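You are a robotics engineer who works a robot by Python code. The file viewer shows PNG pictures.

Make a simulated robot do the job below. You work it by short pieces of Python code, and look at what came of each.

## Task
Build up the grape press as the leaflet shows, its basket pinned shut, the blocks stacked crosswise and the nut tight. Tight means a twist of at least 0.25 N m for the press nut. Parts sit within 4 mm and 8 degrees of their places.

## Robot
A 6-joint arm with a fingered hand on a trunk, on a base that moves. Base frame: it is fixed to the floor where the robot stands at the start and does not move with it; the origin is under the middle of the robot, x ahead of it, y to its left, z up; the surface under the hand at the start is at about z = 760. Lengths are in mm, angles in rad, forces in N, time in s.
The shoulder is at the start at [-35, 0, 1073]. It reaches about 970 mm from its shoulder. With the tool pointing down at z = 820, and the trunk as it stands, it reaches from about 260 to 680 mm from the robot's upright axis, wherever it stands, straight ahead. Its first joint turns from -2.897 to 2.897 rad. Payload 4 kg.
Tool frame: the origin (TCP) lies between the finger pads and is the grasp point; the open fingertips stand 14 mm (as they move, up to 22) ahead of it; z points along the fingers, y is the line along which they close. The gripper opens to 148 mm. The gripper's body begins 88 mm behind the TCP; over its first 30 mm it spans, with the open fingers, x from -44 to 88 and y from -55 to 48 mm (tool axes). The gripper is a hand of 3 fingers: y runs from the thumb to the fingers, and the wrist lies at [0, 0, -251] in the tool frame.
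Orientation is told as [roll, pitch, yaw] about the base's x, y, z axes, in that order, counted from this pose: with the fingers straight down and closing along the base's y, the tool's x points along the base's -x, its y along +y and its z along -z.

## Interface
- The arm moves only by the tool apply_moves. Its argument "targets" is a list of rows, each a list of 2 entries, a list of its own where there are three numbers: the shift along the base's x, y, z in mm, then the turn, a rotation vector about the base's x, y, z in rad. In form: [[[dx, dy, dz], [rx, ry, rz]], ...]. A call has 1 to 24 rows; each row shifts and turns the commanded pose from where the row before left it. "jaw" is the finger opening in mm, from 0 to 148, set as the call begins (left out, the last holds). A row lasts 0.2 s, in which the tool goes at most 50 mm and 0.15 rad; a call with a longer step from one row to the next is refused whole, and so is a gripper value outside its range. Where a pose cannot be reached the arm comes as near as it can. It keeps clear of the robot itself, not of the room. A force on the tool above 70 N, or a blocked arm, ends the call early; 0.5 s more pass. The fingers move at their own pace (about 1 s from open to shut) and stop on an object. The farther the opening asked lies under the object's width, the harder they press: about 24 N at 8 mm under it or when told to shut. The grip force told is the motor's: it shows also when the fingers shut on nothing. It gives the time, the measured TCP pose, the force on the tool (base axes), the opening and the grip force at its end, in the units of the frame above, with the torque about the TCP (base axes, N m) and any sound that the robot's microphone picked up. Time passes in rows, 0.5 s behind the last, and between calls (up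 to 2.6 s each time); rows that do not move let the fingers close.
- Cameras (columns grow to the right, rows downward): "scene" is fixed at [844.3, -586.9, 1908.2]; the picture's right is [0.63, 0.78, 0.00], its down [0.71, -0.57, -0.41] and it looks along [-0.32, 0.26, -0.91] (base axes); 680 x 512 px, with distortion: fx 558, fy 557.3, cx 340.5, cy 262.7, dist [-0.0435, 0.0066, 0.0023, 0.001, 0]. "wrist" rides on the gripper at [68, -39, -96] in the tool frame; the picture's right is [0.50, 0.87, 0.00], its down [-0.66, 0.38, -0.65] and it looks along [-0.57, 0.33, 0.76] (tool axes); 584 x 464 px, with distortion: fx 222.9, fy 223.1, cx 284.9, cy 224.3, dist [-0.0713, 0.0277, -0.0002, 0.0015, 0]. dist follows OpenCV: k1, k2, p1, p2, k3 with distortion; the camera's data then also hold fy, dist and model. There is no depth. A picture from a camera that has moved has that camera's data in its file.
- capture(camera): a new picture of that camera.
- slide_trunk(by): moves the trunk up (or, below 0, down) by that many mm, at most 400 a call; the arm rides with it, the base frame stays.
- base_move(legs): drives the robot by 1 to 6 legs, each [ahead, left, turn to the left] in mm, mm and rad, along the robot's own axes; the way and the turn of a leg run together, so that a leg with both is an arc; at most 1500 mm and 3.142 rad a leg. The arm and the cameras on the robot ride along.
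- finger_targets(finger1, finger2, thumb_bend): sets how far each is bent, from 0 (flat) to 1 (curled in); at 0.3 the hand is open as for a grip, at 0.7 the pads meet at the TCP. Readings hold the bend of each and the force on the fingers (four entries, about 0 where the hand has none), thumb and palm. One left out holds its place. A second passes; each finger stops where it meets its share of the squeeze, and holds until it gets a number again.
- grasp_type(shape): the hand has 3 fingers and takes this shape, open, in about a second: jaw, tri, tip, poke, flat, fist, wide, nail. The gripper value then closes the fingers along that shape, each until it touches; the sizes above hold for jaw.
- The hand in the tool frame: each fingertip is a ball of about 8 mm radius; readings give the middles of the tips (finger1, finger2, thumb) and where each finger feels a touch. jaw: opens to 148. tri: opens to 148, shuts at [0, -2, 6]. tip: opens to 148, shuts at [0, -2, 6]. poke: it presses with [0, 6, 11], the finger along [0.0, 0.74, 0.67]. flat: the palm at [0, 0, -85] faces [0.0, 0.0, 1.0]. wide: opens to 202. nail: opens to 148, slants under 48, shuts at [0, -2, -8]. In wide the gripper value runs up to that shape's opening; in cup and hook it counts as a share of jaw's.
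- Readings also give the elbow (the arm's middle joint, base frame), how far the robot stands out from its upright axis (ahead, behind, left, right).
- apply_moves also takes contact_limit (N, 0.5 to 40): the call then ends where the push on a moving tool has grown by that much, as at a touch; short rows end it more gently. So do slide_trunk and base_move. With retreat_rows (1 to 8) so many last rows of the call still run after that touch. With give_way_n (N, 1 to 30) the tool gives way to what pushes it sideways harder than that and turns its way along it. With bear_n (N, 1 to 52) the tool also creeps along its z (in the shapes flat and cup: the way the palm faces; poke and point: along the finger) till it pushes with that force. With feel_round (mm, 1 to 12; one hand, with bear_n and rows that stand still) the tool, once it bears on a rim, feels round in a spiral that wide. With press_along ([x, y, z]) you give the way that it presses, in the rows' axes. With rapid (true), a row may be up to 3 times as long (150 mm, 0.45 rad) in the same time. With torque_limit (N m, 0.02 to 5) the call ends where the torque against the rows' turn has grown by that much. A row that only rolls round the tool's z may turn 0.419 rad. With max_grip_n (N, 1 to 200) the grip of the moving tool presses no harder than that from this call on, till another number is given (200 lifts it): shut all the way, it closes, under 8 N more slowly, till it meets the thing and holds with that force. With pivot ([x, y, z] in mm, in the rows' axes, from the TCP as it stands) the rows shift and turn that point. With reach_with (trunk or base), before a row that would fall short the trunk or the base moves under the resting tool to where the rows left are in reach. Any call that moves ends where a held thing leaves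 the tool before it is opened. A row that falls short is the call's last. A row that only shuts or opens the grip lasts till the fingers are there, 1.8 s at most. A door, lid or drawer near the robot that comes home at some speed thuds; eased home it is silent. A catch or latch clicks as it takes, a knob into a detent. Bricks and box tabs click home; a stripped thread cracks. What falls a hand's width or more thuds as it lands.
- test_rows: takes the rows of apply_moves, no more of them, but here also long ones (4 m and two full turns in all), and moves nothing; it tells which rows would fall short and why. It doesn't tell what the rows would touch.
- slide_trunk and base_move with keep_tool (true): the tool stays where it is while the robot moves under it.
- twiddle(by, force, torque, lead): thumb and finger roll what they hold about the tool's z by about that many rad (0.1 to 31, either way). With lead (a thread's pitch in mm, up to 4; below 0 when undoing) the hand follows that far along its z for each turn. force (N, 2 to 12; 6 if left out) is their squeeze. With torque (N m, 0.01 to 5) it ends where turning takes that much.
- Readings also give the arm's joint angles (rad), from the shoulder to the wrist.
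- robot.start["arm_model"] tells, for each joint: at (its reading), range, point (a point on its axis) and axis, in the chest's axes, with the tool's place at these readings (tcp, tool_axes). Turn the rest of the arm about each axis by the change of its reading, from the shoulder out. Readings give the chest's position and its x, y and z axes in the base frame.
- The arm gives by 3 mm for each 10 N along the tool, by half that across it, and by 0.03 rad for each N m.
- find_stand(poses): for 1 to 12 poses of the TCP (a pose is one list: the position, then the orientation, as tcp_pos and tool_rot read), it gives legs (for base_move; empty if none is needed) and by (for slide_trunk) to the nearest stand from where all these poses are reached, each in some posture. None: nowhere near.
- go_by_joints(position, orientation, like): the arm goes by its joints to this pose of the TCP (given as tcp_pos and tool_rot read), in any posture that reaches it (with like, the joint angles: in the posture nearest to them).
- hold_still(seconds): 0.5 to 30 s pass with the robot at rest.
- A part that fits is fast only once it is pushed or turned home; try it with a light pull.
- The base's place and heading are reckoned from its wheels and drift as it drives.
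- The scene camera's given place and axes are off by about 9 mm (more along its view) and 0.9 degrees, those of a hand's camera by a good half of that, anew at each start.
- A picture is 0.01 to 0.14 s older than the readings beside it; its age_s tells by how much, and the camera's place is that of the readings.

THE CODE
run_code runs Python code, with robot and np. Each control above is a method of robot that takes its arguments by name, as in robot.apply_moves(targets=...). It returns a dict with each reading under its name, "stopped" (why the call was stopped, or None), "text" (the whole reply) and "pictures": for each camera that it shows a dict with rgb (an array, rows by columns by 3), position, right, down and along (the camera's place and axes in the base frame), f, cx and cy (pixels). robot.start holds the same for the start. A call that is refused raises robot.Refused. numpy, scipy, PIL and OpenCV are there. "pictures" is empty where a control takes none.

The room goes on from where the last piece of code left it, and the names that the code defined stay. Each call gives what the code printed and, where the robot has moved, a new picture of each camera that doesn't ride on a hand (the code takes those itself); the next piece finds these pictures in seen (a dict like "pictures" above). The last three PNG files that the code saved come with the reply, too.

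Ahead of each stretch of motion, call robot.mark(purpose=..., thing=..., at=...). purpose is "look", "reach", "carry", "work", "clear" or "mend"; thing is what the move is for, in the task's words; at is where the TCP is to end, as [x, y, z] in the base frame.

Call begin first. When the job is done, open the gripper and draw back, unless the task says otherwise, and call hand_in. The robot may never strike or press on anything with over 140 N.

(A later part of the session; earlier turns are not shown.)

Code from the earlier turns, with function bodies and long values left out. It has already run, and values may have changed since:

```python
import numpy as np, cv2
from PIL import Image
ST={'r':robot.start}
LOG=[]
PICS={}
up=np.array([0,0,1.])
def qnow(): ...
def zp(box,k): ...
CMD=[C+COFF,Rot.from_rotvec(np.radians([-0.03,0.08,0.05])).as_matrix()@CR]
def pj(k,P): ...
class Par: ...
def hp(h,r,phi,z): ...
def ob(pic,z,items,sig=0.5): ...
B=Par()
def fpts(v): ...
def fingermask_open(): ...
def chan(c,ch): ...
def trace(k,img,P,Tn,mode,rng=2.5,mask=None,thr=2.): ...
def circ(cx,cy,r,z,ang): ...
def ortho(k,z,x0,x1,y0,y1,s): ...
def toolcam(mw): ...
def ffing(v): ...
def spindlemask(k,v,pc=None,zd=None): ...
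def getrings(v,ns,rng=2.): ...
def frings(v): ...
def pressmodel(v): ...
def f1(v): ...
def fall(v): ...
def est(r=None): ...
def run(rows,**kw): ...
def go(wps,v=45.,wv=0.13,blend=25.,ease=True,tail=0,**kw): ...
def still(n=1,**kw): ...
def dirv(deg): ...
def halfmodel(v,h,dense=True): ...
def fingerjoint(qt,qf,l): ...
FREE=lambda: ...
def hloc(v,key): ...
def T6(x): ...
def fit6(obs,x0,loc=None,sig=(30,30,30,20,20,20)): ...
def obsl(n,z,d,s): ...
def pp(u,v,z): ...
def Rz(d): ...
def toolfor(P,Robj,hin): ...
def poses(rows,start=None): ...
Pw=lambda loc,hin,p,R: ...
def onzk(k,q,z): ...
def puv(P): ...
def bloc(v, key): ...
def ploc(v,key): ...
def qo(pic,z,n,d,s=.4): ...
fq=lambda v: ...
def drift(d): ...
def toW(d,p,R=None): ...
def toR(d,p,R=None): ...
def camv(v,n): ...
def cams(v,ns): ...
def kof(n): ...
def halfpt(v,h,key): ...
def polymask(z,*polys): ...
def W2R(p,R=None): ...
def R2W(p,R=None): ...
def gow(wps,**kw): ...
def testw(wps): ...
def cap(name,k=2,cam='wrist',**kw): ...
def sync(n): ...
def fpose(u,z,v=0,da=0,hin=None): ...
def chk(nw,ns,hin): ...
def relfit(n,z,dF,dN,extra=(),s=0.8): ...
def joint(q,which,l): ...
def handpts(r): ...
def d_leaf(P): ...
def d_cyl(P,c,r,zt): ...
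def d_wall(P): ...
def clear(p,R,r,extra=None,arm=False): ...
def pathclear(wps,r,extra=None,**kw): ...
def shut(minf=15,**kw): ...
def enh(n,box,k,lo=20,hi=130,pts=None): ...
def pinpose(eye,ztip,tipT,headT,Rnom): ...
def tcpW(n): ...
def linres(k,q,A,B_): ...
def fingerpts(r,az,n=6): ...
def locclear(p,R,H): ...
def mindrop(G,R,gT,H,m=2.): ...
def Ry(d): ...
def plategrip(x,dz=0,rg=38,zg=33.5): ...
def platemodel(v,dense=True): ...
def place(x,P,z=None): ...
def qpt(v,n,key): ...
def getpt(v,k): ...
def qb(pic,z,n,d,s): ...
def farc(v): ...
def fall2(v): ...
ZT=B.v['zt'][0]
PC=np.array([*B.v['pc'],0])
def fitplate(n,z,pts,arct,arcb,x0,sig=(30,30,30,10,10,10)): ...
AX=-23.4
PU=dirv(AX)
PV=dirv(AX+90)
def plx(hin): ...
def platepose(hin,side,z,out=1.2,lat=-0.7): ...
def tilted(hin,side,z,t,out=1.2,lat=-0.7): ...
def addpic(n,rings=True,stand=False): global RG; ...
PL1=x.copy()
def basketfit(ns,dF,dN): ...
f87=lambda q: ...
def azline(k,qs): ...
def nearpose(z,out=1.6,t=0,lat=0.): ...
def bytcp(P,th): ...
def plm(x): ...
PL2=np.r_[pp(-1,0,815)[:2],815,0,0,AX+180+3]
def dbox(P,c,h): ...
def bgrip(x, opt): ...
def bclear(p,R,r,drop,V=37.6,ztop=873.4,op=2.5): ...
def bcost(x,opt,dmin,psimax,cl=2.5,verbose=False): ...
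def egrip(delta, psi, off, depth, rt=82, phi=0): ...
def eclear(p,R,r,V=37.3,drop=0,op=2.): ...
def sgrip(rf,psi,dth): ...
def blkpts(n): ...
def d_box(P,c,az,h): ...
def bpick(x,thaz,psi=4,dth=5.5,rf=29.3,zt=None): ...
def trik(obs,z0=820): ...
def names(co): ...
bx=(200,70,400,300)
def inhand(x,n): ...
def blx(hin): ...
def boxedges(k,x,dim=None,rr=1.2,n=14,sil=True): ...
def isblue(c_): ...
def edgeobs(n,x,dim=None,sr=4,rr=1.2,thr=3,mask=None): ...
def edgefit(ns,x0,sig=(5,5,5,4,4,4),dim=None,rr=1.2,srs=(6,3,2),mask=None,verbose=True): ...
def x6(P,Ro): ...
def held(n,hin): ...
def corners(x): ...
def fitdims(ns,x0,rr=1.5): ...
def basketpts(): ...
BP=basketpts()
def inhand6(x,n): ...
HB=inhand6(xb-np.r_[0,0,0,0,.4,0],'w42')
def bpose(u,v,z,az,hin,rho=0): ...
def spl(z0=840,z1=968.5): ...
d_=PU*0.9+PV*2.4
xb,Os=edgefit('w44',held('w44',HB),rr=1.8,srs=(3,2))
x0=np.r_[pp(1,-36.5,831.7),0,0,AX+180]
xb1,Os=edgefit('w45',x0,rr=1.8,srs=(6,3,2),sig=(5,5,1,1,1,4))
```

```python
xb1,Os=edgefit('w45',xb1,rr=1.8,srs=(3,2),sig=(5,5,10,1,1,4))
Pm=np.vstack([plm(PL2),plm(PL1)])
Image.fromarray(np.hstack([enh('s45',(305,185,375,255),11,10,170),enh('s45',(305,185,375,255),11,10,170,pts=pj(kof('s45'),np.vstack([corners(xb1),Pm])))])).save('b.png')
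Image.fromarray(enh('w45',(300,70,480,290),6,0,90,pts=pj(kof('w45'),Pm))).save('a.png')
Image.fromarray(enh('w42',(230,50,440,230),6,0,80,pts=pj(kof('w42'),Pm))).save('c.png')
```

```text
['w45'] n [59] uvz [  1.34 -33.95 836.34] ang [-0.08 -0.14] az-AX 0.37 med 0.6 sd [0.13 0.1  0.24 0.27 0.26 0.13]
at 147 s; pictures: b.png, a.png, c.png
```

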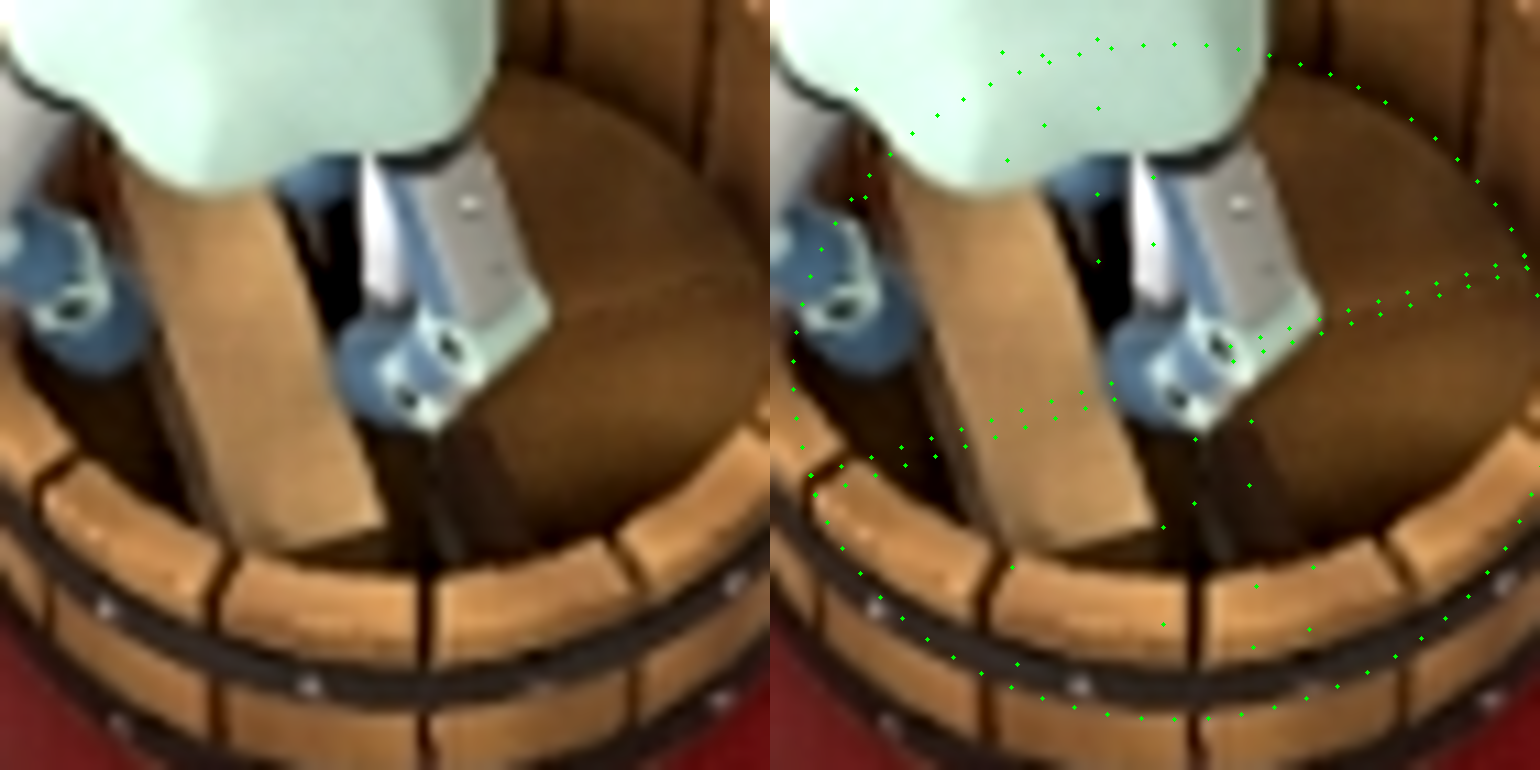

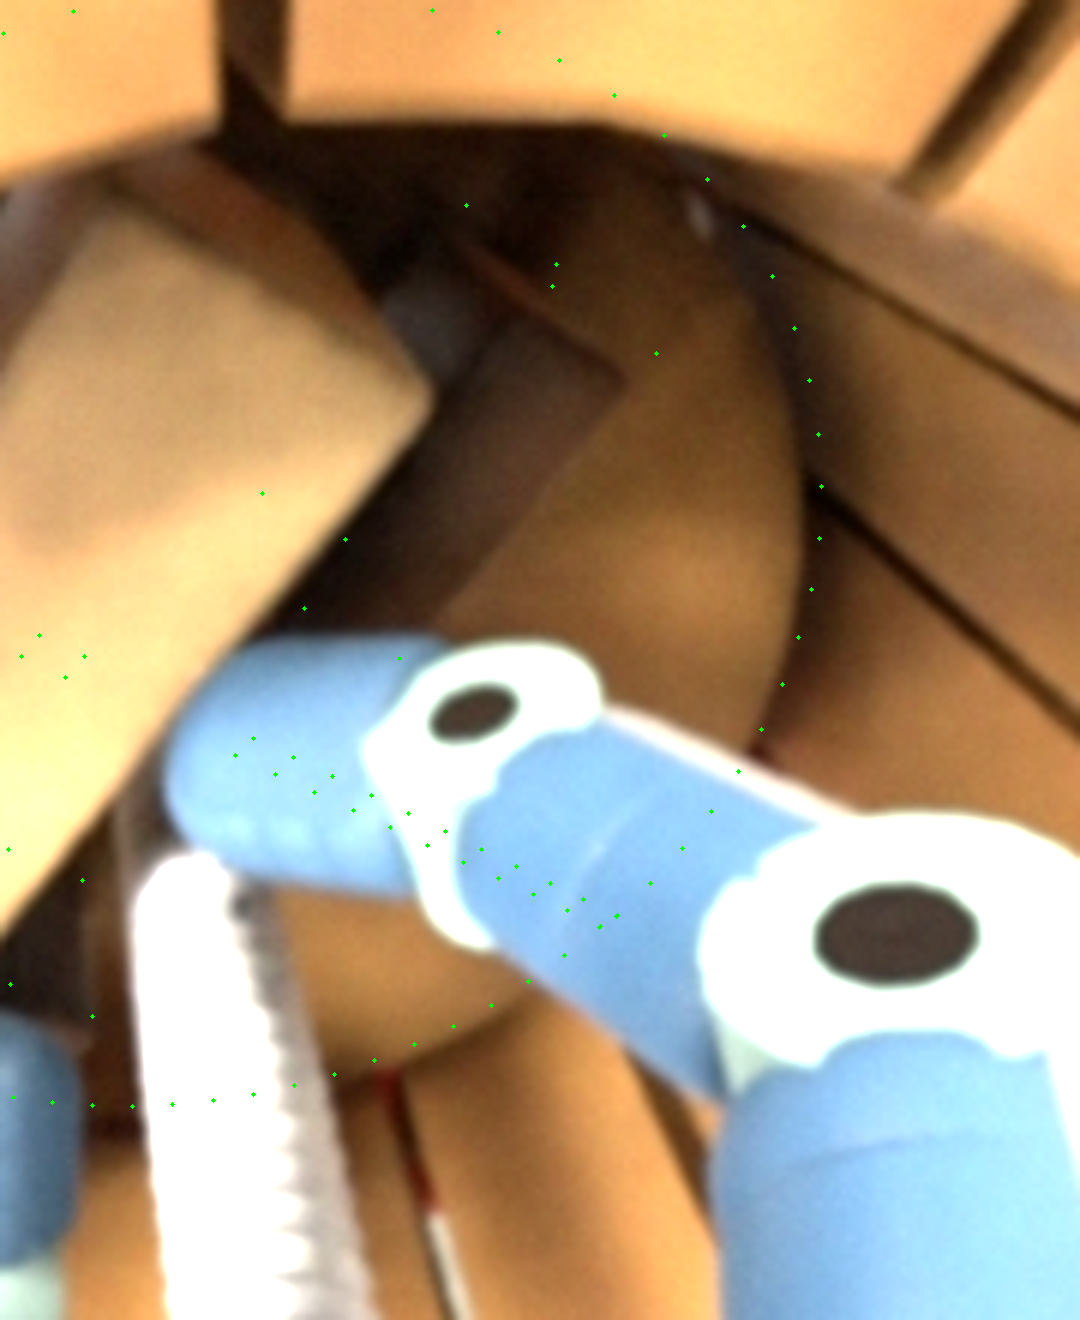

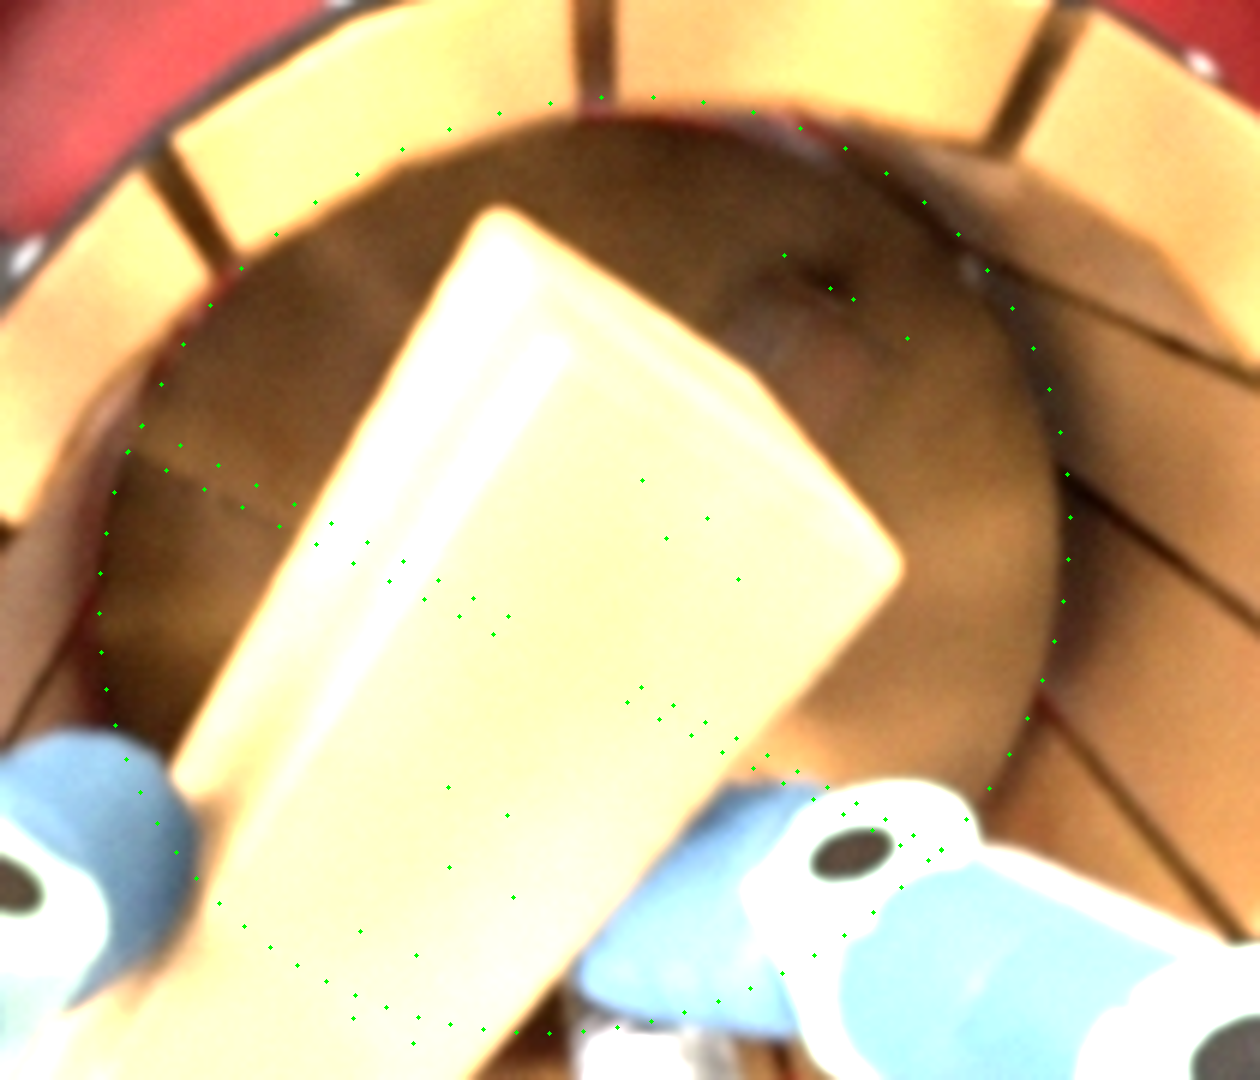

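```python
print(PICS['w45']['age_s'])
cap('w46',save=False);cap('s46',3,'scene',save=False)
xb1,Os=edgefit('w46',xb1,rr=1.8,srs=(6,3,2),sig=(5,5,10,1,1,4))
k=kof('w46');T=T6(xb1)
for o_ in Os[0][1]: print(o_[0].round(0),round(float((pj(k,xb1[:3]+T@o_[0])[0]-o_[1])@o_[2]),2),round(o_[3]),end=' | ')
Image.fromarray(enh('w46',bx,5,5,130,pts=np.vstack([pj(kof('w46'),corners(xb1)),[o_[1] for o_ in Os[0][1]]]))).save('a.png')
```

```text
0.054
w46 fused [ 376.31 -225.64  889.22] [-1.61, -2.11, -23.42] -cmd [-0.93 -1.17 -0.41]
['w46'] n [60] uvz [  1.34 -33.98 836.37] ang [-0.06 -0.17] az-AX 0.4 med 0.63 sd [0.14 0.1  0.25 0.28 0.28 0.13]
[-51. -15.  41.] -0.1 47 | [-46. -15.  41.] -0.07 45 | [-41. -15.  41.] -0.07 43 | [-36. -15.  41.] 0.2 42 | [-32. -15.  41.] 0.53 29 | [-27. -15.  41.] 0.64 25 | [-22. -15.  41.] 0.62 23 | [-17. -15.  41.] 0.37 27 | [-12. -15.  41.] 0.06 33 | [ -7. -15.  41.] -0.22 41 | [ -2. -15.  41.] -0.12 42 | [  2. -15.  41.] -0.16 45 | [  7. -15.  41.] -0.05 42 | [ 12. -15.  41.] 0.27 33 | [ 17. -15.  41.] 0.51 27 | [ 22. -15.  41.] 1.11 20 | [ 27. -15.  41.] 0.98 20 | [ 32. -15.  41.] 0.31 29 | [ 36. -15.  41.] -0.36 35 | [ 41. -15.  41.] -0.51 35 | [ 46. -15.  41.] -0.72 34 | [ 51. -15.  41.] -0.85 30 | [-17.  15.   2.] 0.07 4 | [-12.  15.   2.] 0.2 5 | [-7. 15.  2.] 0.45 5 | [-2. 15.  2.] 0.39 6 | [ 2. 15.  2.] 1.16 4 | [ 7. 15.  2.] -0.32 3 | [12. 15.  2.] -0.34 3 | [17. 15.  2.] -0.6 5 | [22. 15.  2.] 1.04 3 | [27. 15.  2.] 0.13 8 | [32. 15.  2.] -0.37 11 | [36. 15.  2.] -0.2 14 | [46. 15.  2.] 0.05 10 | [ 55. -11.   2.] -0.33 7 | [55. -7.  2.] -0.09 7 | [55. -2.  2.] -0.38 8 | [55.  7.  2.] 0.8 8 | [-54. -11.  41.] -0.17 45 | [-54.  -7.  41.] -0.23 47 | [-54.  -2.  41.] -0.01 41 | [-54.   2.  41.] -0.04 37 | [-54.   7.  41.] -0.11 35 | [-54.  11.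  41.] 0.1 30 | [-54.  15.   4.] 0.28 16 | [-54.  15.  14.] -0.18 7 | [-54.  15.  18.] -0.23 6 | [-54.  15.  23.] -0.09 7 | [-54.  15.  28.] 0.83 10 | [-54.  15.  33.] 1.26 20 | [-54.  15.  38.] 0.4 21 | [ 55. -14.   4.] 0.13 8 | [ 55. -14.   9.] 0.16 9 | [ 55. -14.  14.] 0.08 10 | [ 55. -14.  18.] 0.17 11 | [ 55. -14.  23.] 0.45 7 | [ 55. -14.  28.] -0.13 8 | [ 55. -14.  33.] -0.19 11 | [ 55. -14.  38.] -0.29 15 |
at 147 s; pictures: a.png
```

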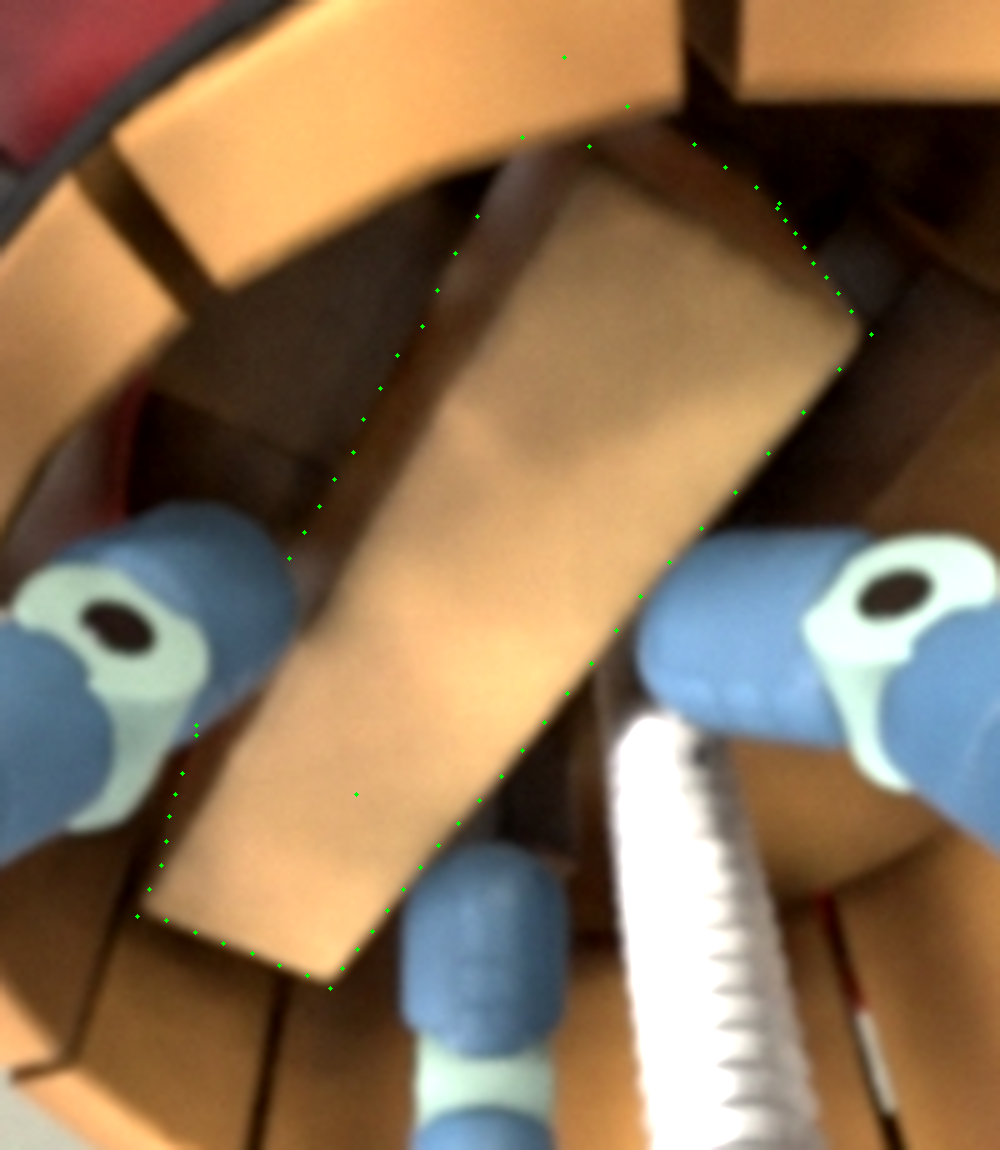

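```python
z38=zp((140,130,400,300),5);z45=zp((300,70,480,290),6)
P,e=trik([('w38',np.array(z38(840,168))),('w45',np.array(z45(629,380)))],858);print(puv(P),e)
print(puv(np.ravel(onzk(kof('w38'),np.array(z38(840,168)),858.4))),puv(np.ravel(onzk(kof('w45'),np.array(z45(629,380)),858.4))))
Image.fromarray(enh('w43',(330,90,440,200),9,0,70)).save('a.png')
Image.fromarray(enh('w38',(240,130,350,240),9,10,90)).save('b.png')
Image.fromarray(enh('s39',(305,175,380,250),13,10,150,pts=pj(kof('s39'),Pm))).save('c.png')
```

```text
[-60.82   1.8  858.34] [ 0.4   1.14 -0.42 -1.02]
[-61.28   1.16 858.4 ] [-60.56   2.36 858.4 ]
at 147 s; pictures: a.png, b.png, c.png
```

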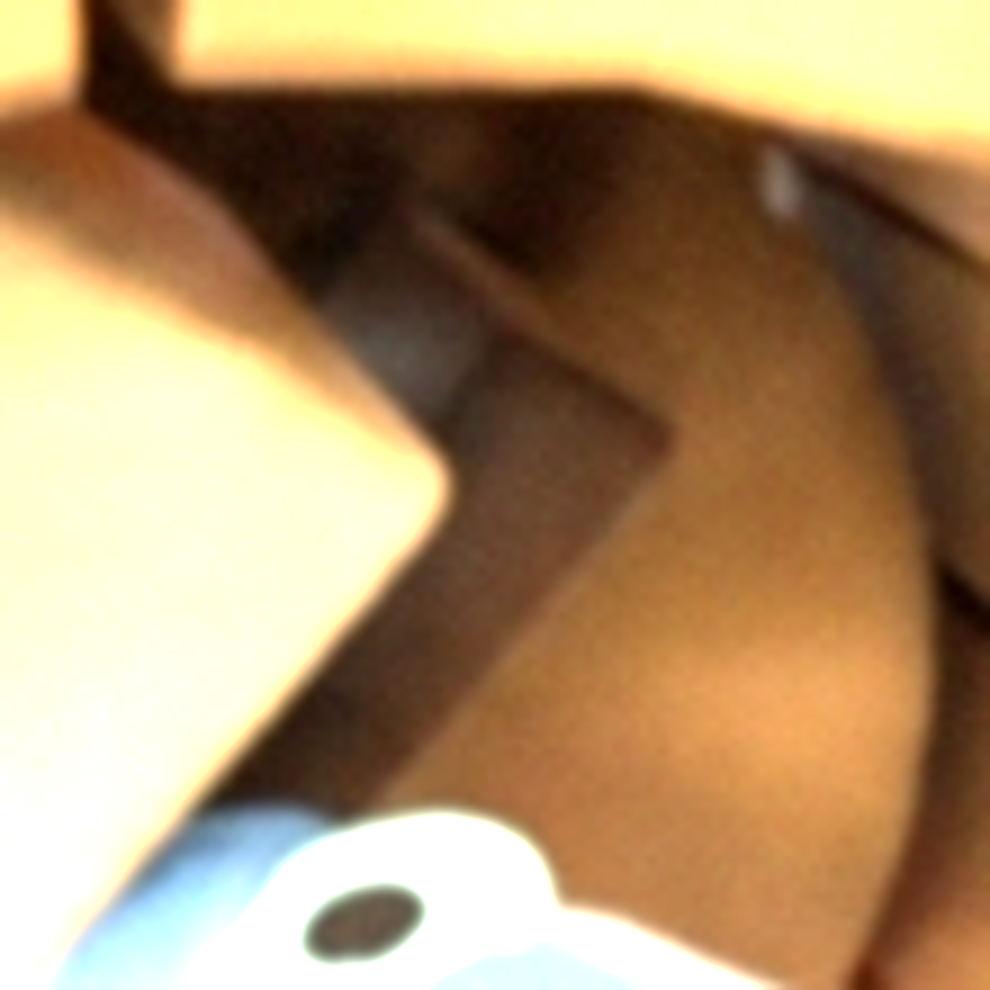

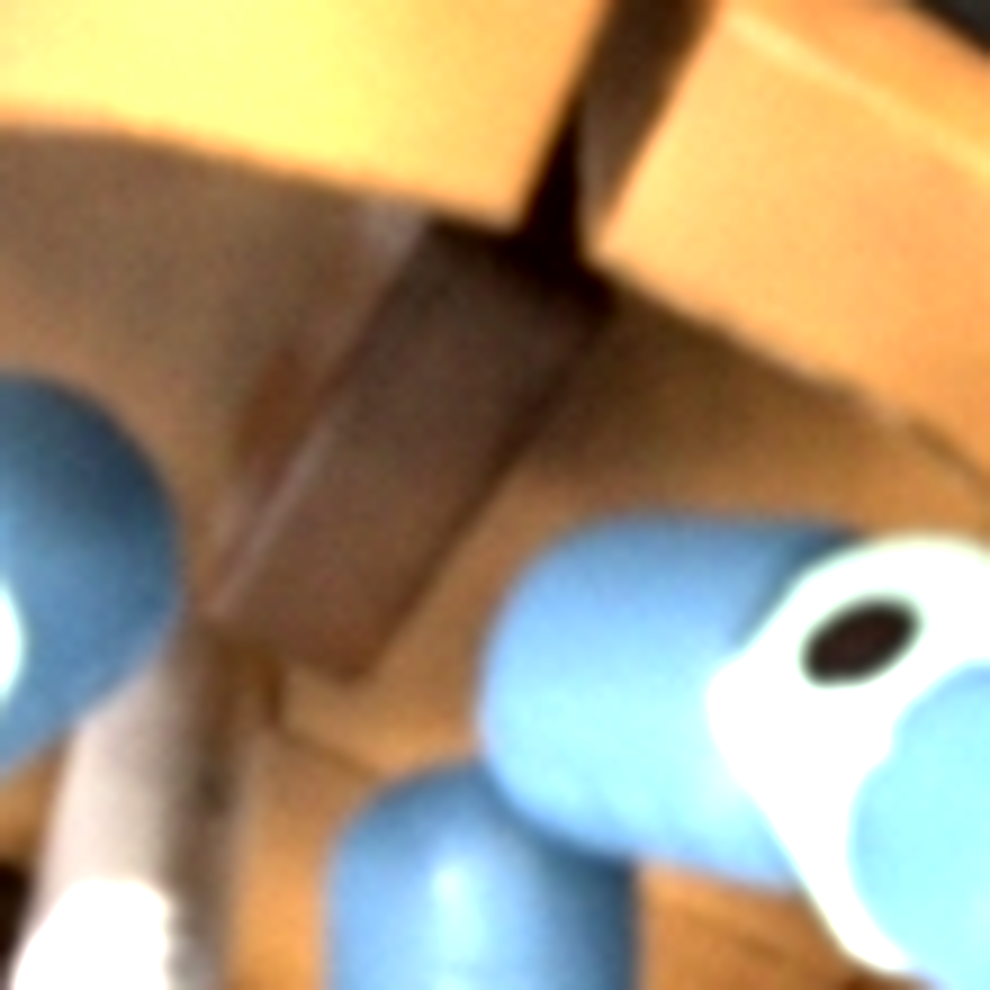

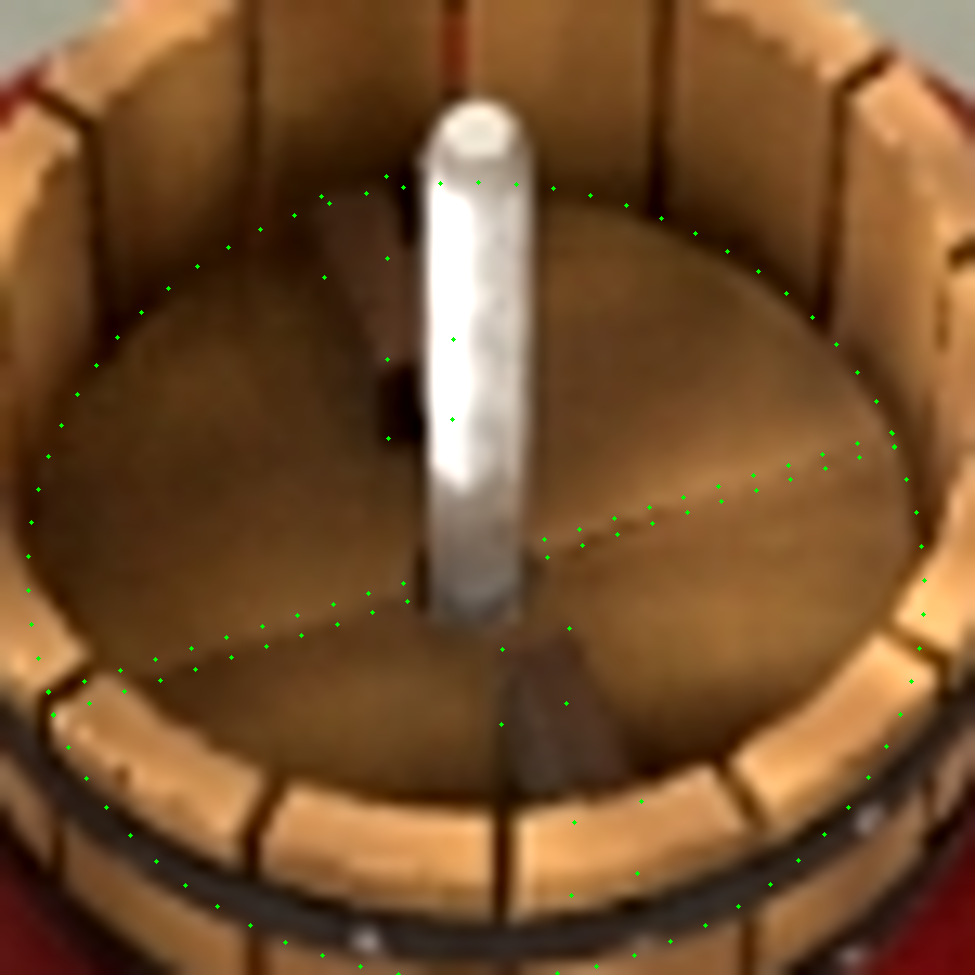

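```python
def avgpic(name,names):
    c=dict(PICS[names[0]]);c['rgb']=np.mean([PICS[n]['rgb'].astype(float) for n in names],0).round().astype(np.uint8);PICS[name]=c
for i in range(4): cap('w46_%d'%i,save=False);cap('s46_%d'%i,3,'scene',save=False)
avgpic('w46a',['w46']+['w46_%d'%i for i in range(4)]);avgpic('s46a',['s46']+['s46_%d'%i for i in range(4)])
xlow=np.r_[pp(1.3+1.5,-33,831.7),0,0,AX+180]
def wire(x):
    C=corners(x);o_=[]
    for i in range(8):
        for j in range(i):
            if bin(i^j).count('1')==1: o_+=[C[i]+(C[j]-C[i])*t for t in np.linspace(0,1,max(3,int(np.linalg.norm(C[i]-C[j])/5)))]
    return np.array(o_)
Image.fromarray(np.hstack([enh('w46a',(215,80,385,280),5,0,120,pts=pj(kof('w46a'),wire(xb1))),enh('w46a',(215,80,385,280),5,0,120,pts=pj(kof('w46a'),wire(xlow)))])).save('a.png')
Image.fromarray(np.hstack([enh('s46a',(308,195,350,245),18,10,170,pts=pj(kof('s46a'),wire(x_))) for x_ in(xb1,xlow)])).save('b.png')
Image.fromarray(enh('w46a',(215,80,385,280),6,0,60)).save('c.png')
```

```text
w46_0 fused [ 376.31 -225.64  889.22] [-1.61, -2.11, -23.42] -cmd [-0.93 -1.17 -0.41]
w46_1 fused [ 376.31 -225.64  889.22] [-1.61, -2.11, -23.42] -cmd [-0.93 -1.17 -0.41]
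w46_2 fused [ 376.31 -225.64  889.22] [-1.61, -2.11, -23.42] -cmd [-0.93 -1.17 -0.41]
w46_3 fused [ 376.31 -225.64  889.22] [-1.61, -2.11, -23.42] -cmd [-0.93 -1.17 -0.41]
at 147 s; pictures: a.png, b.png, c.png
```

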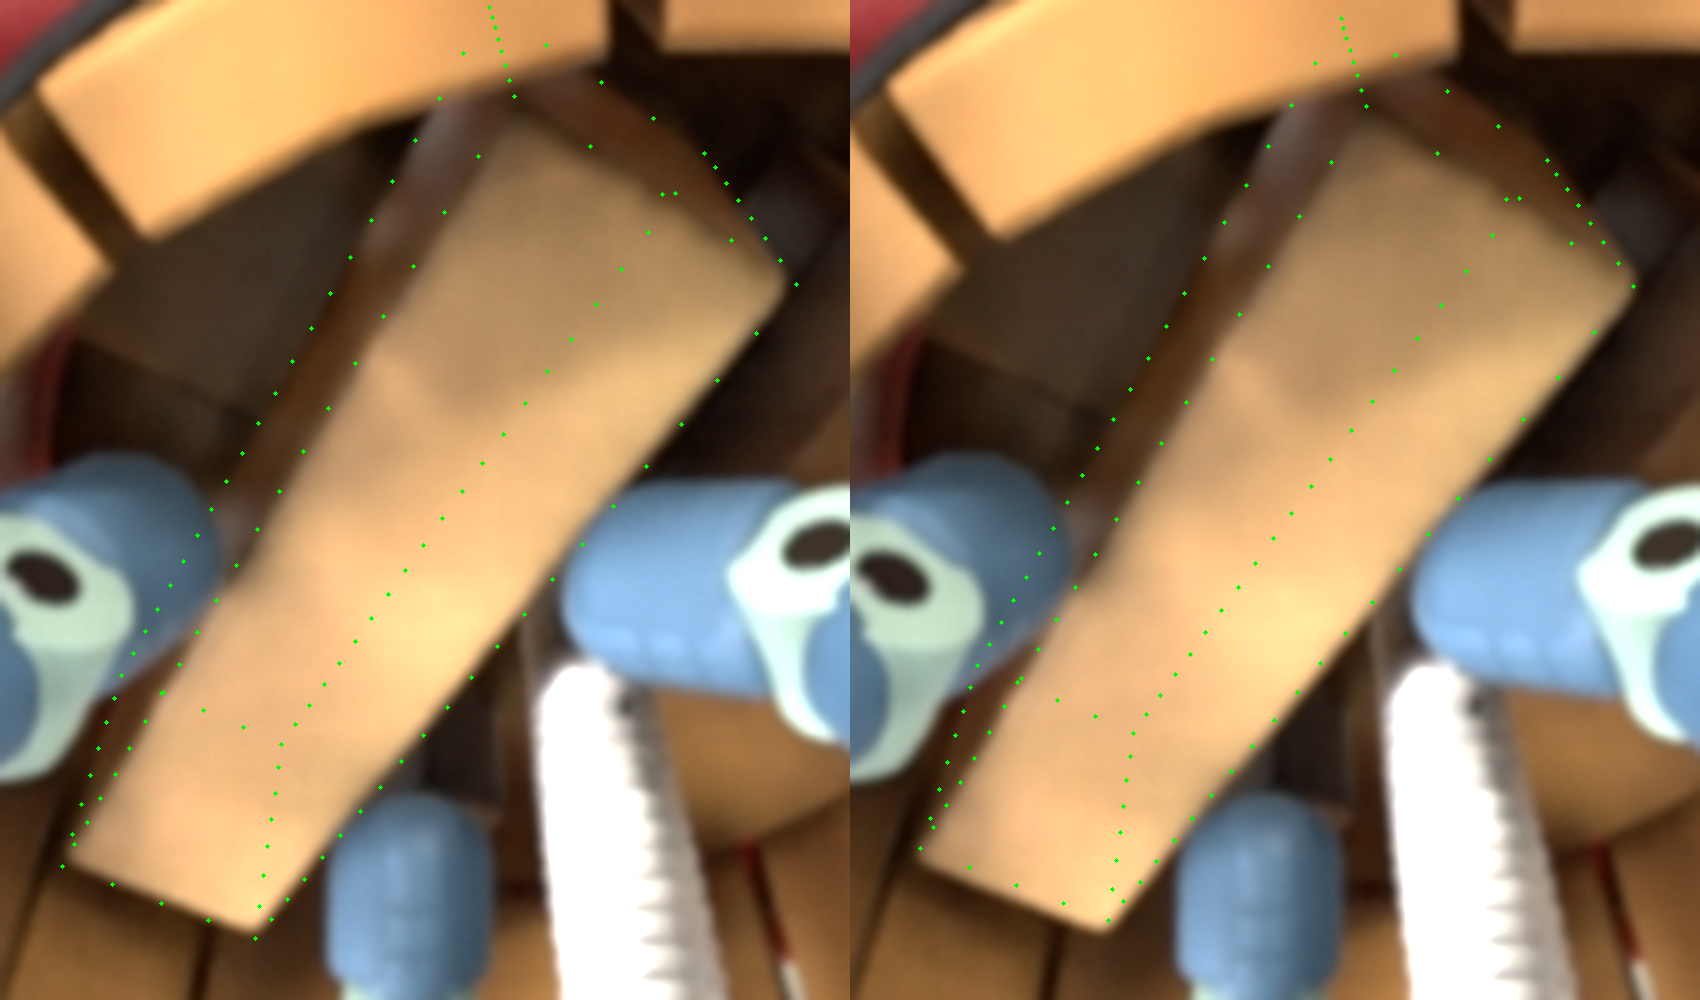

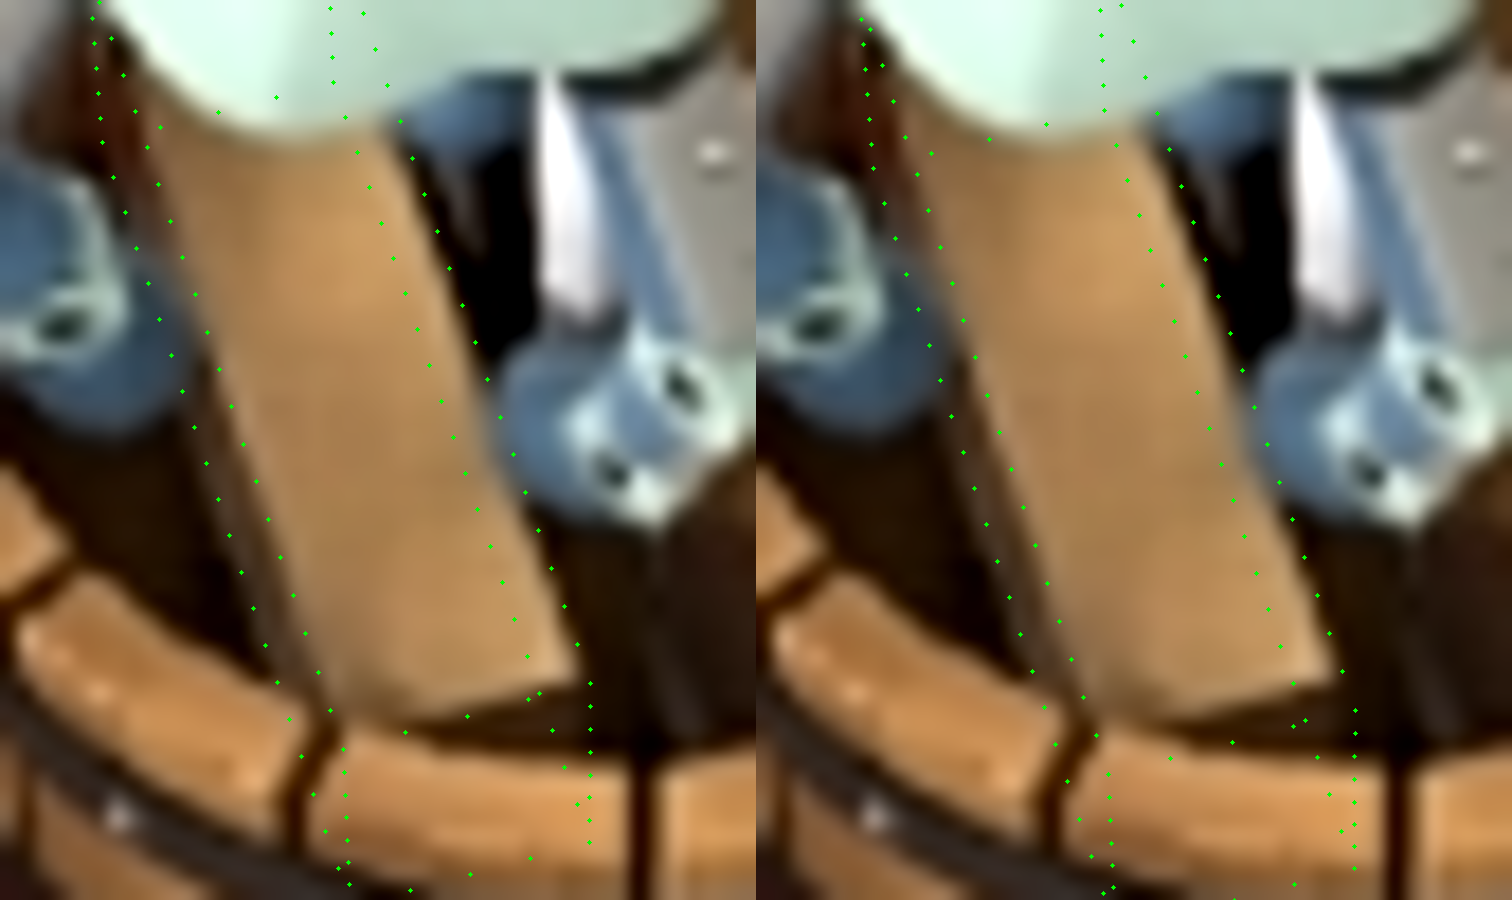

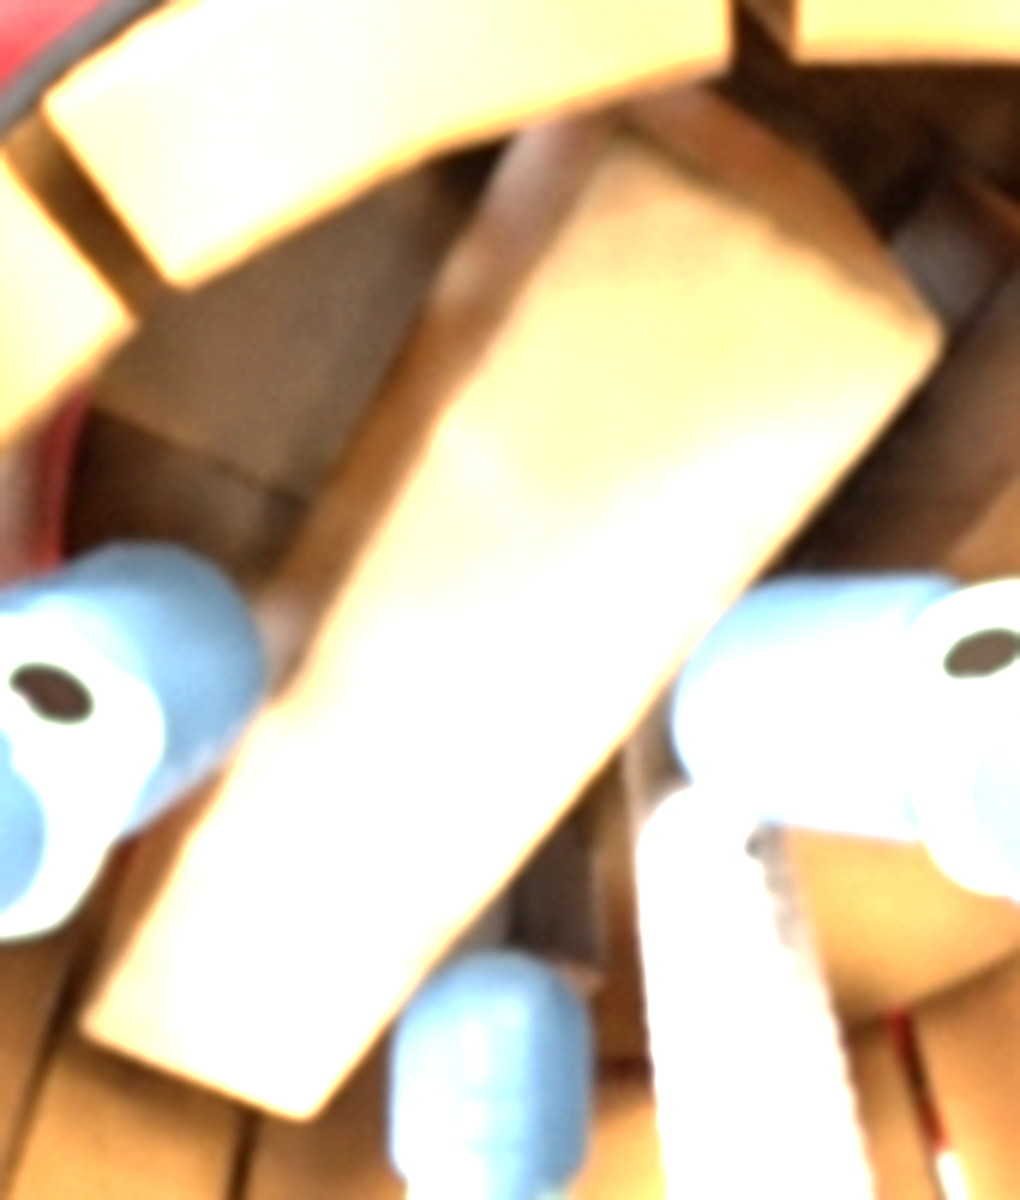

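```python
r=robot.hold_still(seconds=1.5);ST['r']=r;print(r['text'])
print([ (l['time'],l.get('mean force')) for l in LOG if l.get('mean force') is not None])
cap('w47',save=False);x_,Os=edgefit('w47',xb1,rr=1.8,srs=(6,3,2),sig=(5,5,10,3,3,4))
```

```text
time: 148.1
tcp_pos: [376.6, -226.0, 889.5]
tool_rot: [-0.028, -0.037, -0.409]
contact_force: [0.7, 0.1, -0.2]
mean force: [-0.13, 0.04, -0.06]
moment: [0.01, 0.01, 0.01]
finger_gap: 44.1
finger_force: 0.1
shape: jaw
bend: [0.58, 0.58, 0.58]
finger forces: [0.2, 0.0, 0.1, 0.0, 0.1, 0.0]
fingertips: [[24.7, 16.2, 6.2], [-25.5, 15.4, 6.3], [-0.2, -29.9, 6.5]]
joint angles: [-0.171, 0.164, 0.0, 2.26, -0.143, 0.539, -0.86]
elbow: [164.0, -262.8, 1414.7]
trunk travel left (down, up): [-225.0, 92.0]
robot x, y, heading: [42.6, -281.8, 0.009]
stands out: [405.0, 302.0, 355.0, 260.0]
chest position: [-23.7, -280.8, 1077.2]
chest axes: [[0.9856, 0.0113, -0.1686], [-0.0115, 0.9999, 0.0], [0.1686, 0.0019, 0.9857]]
[(17.5, [0.11, 0.04, -0.05]), (19.7, [-0.16, -0.44, -3.83]), (24.9, [0.14, -0.16, -4.04]), (42.4, [0.15, 0.1, 0.07]), (46.9, [-0.16, 0.4, -4.02]), (50.3, [1.26, -0.08, -0.15]), (52.0, [0.17, -0.45, -2.8]), (62.1, [-0.04, 0.02, 0.2]), (78.9, [0.29, -0.03, 0.06]), (98.5, [-0.2, -0.17, -0.26]), (100.0, [-0.37, -0.01, -1.7]), (118.5, [-0.1, -0.26, 0.13]), (119.1, [-0.16, 0.02, 0.14]), (138.0, [-0.12, 0.13, 0.03]), (146.6, [-0.12, 0.06, -0.49])]
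w47 fused [ 376.32 -225.64  889.21] [-1.61, -2.11, -23.42] -cmd [-0.91 -1.17 -0.42]
['w47'] n [57] uvz [  1.46 -34.11 836.26] ang [ 0.29 -0.12] az-AX 0.31 med 0.68 sd [0.13 0.13 0.25 0.32 0.28 0.16]
at 148 s; pictures: scene
```

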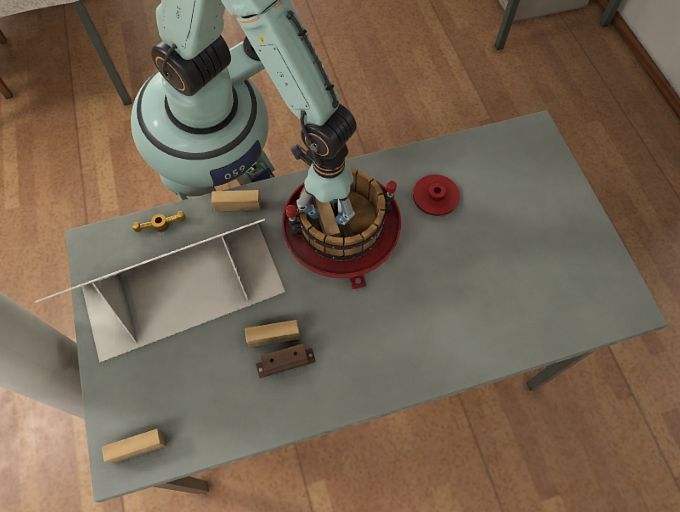

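```python
def xof(n): return np.array([*B.v[n][:2],ZT,0,0,B.v[n][2]])
def ov(n,x,pad=12,k_=None,lo=10,hi=190,size=600):
    q=pj(kof(n),corners(x));c0=(q.min(0)+q.max(0))/2;h=int((q.max(0)-q.min(0)).max()/2+pad);b_=(int(c0[0])-h,int(c0[1])-h,int(c0[0])+h,int(c0[1])+h);k_=max(1,size//(2*h))
    im=enh(n,b_,k_,lo,hi,pts=pj(kof(n),wire(x)));o_=np.zeros((size,size,3),np.uint8);o_[:im.shape[0],:im.shape[1]]=im[:size,:size];return o_
Image.fromarray(np.vstack([np.hstack([ov('w42',xof('C')),ov('w39',xof('D')),ov('w40',xof('D'))]),np.hstack([ov('w27',xof('D')),ov('w3',xof('A')),ov('w40',xof('C'))])])).save('a.png')
```

```text
Traceback (most recent call last):
  File "code121", line 5, in <module>
    Image.fromarray(np.vstack([np.hstack([ov('w42',xof('C')),ov('w39',xof('D')),ov('w40',xof('D'))]),np.hstack([ov('w27',xof('D')),ov('w3',xof('A')),ov('w40',xof('C'))])])).save('a.png')
                                                                                                                                                     ~~^^^^^^^^^^^^^^^^
  File "code121", line 4, in ov
    im=enh(n,b_,k_,lo,hi,pts=pj(kof(n),wire(x)));o_=np.zeros((size,size,3),np.uint8);o_[:im.shape[0],:im.shape[1]]=im[:size,:size];return o_
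  File "code56", line 3, in enh
    im=zoom(n,box,k,None,sh=False).astype(np.float32);im=cv2.GaussianBlur(im,(0,0),k*.25);im=np.clip((im-lo)/(hi-lo),0,1)*255;im=np.ascontiguousarray(im.astype(np.uint8))
       ~~~~^^^^^^^^^^^^^^^^^^^^^^^
  File "code17", line 4, in zoom
    im=np.array(Image.fromarray(c['rgb']).crop(box).resize(((box[2]-box[0])*k,(box[3]-box[1])*k),Image.BICUBIC))
                ~~~~~~~~~~~~~~~~~~~~~~~~~~~~~~^^^^^
PIL.Image.DecompressionBombError: Image size (3734907550932100 pixels) exceeds limit of 178956970 pixels, could be decompression bomb DOS attack.
at 148 s; pictures: none, as the robot has not moved
```

```python
Image.fromarray(np.vstack([np.hstack([ov('w42',xof('C')),ov('w39',xof('D')),ov('w40',xof('D'))]),np.hstack([ov('w27',xof('D')),ov('w3',xof('A')),ov('w23',xof('B'))])])).save('a.png')
```

```text
at 148 s; pictures: a.png
```

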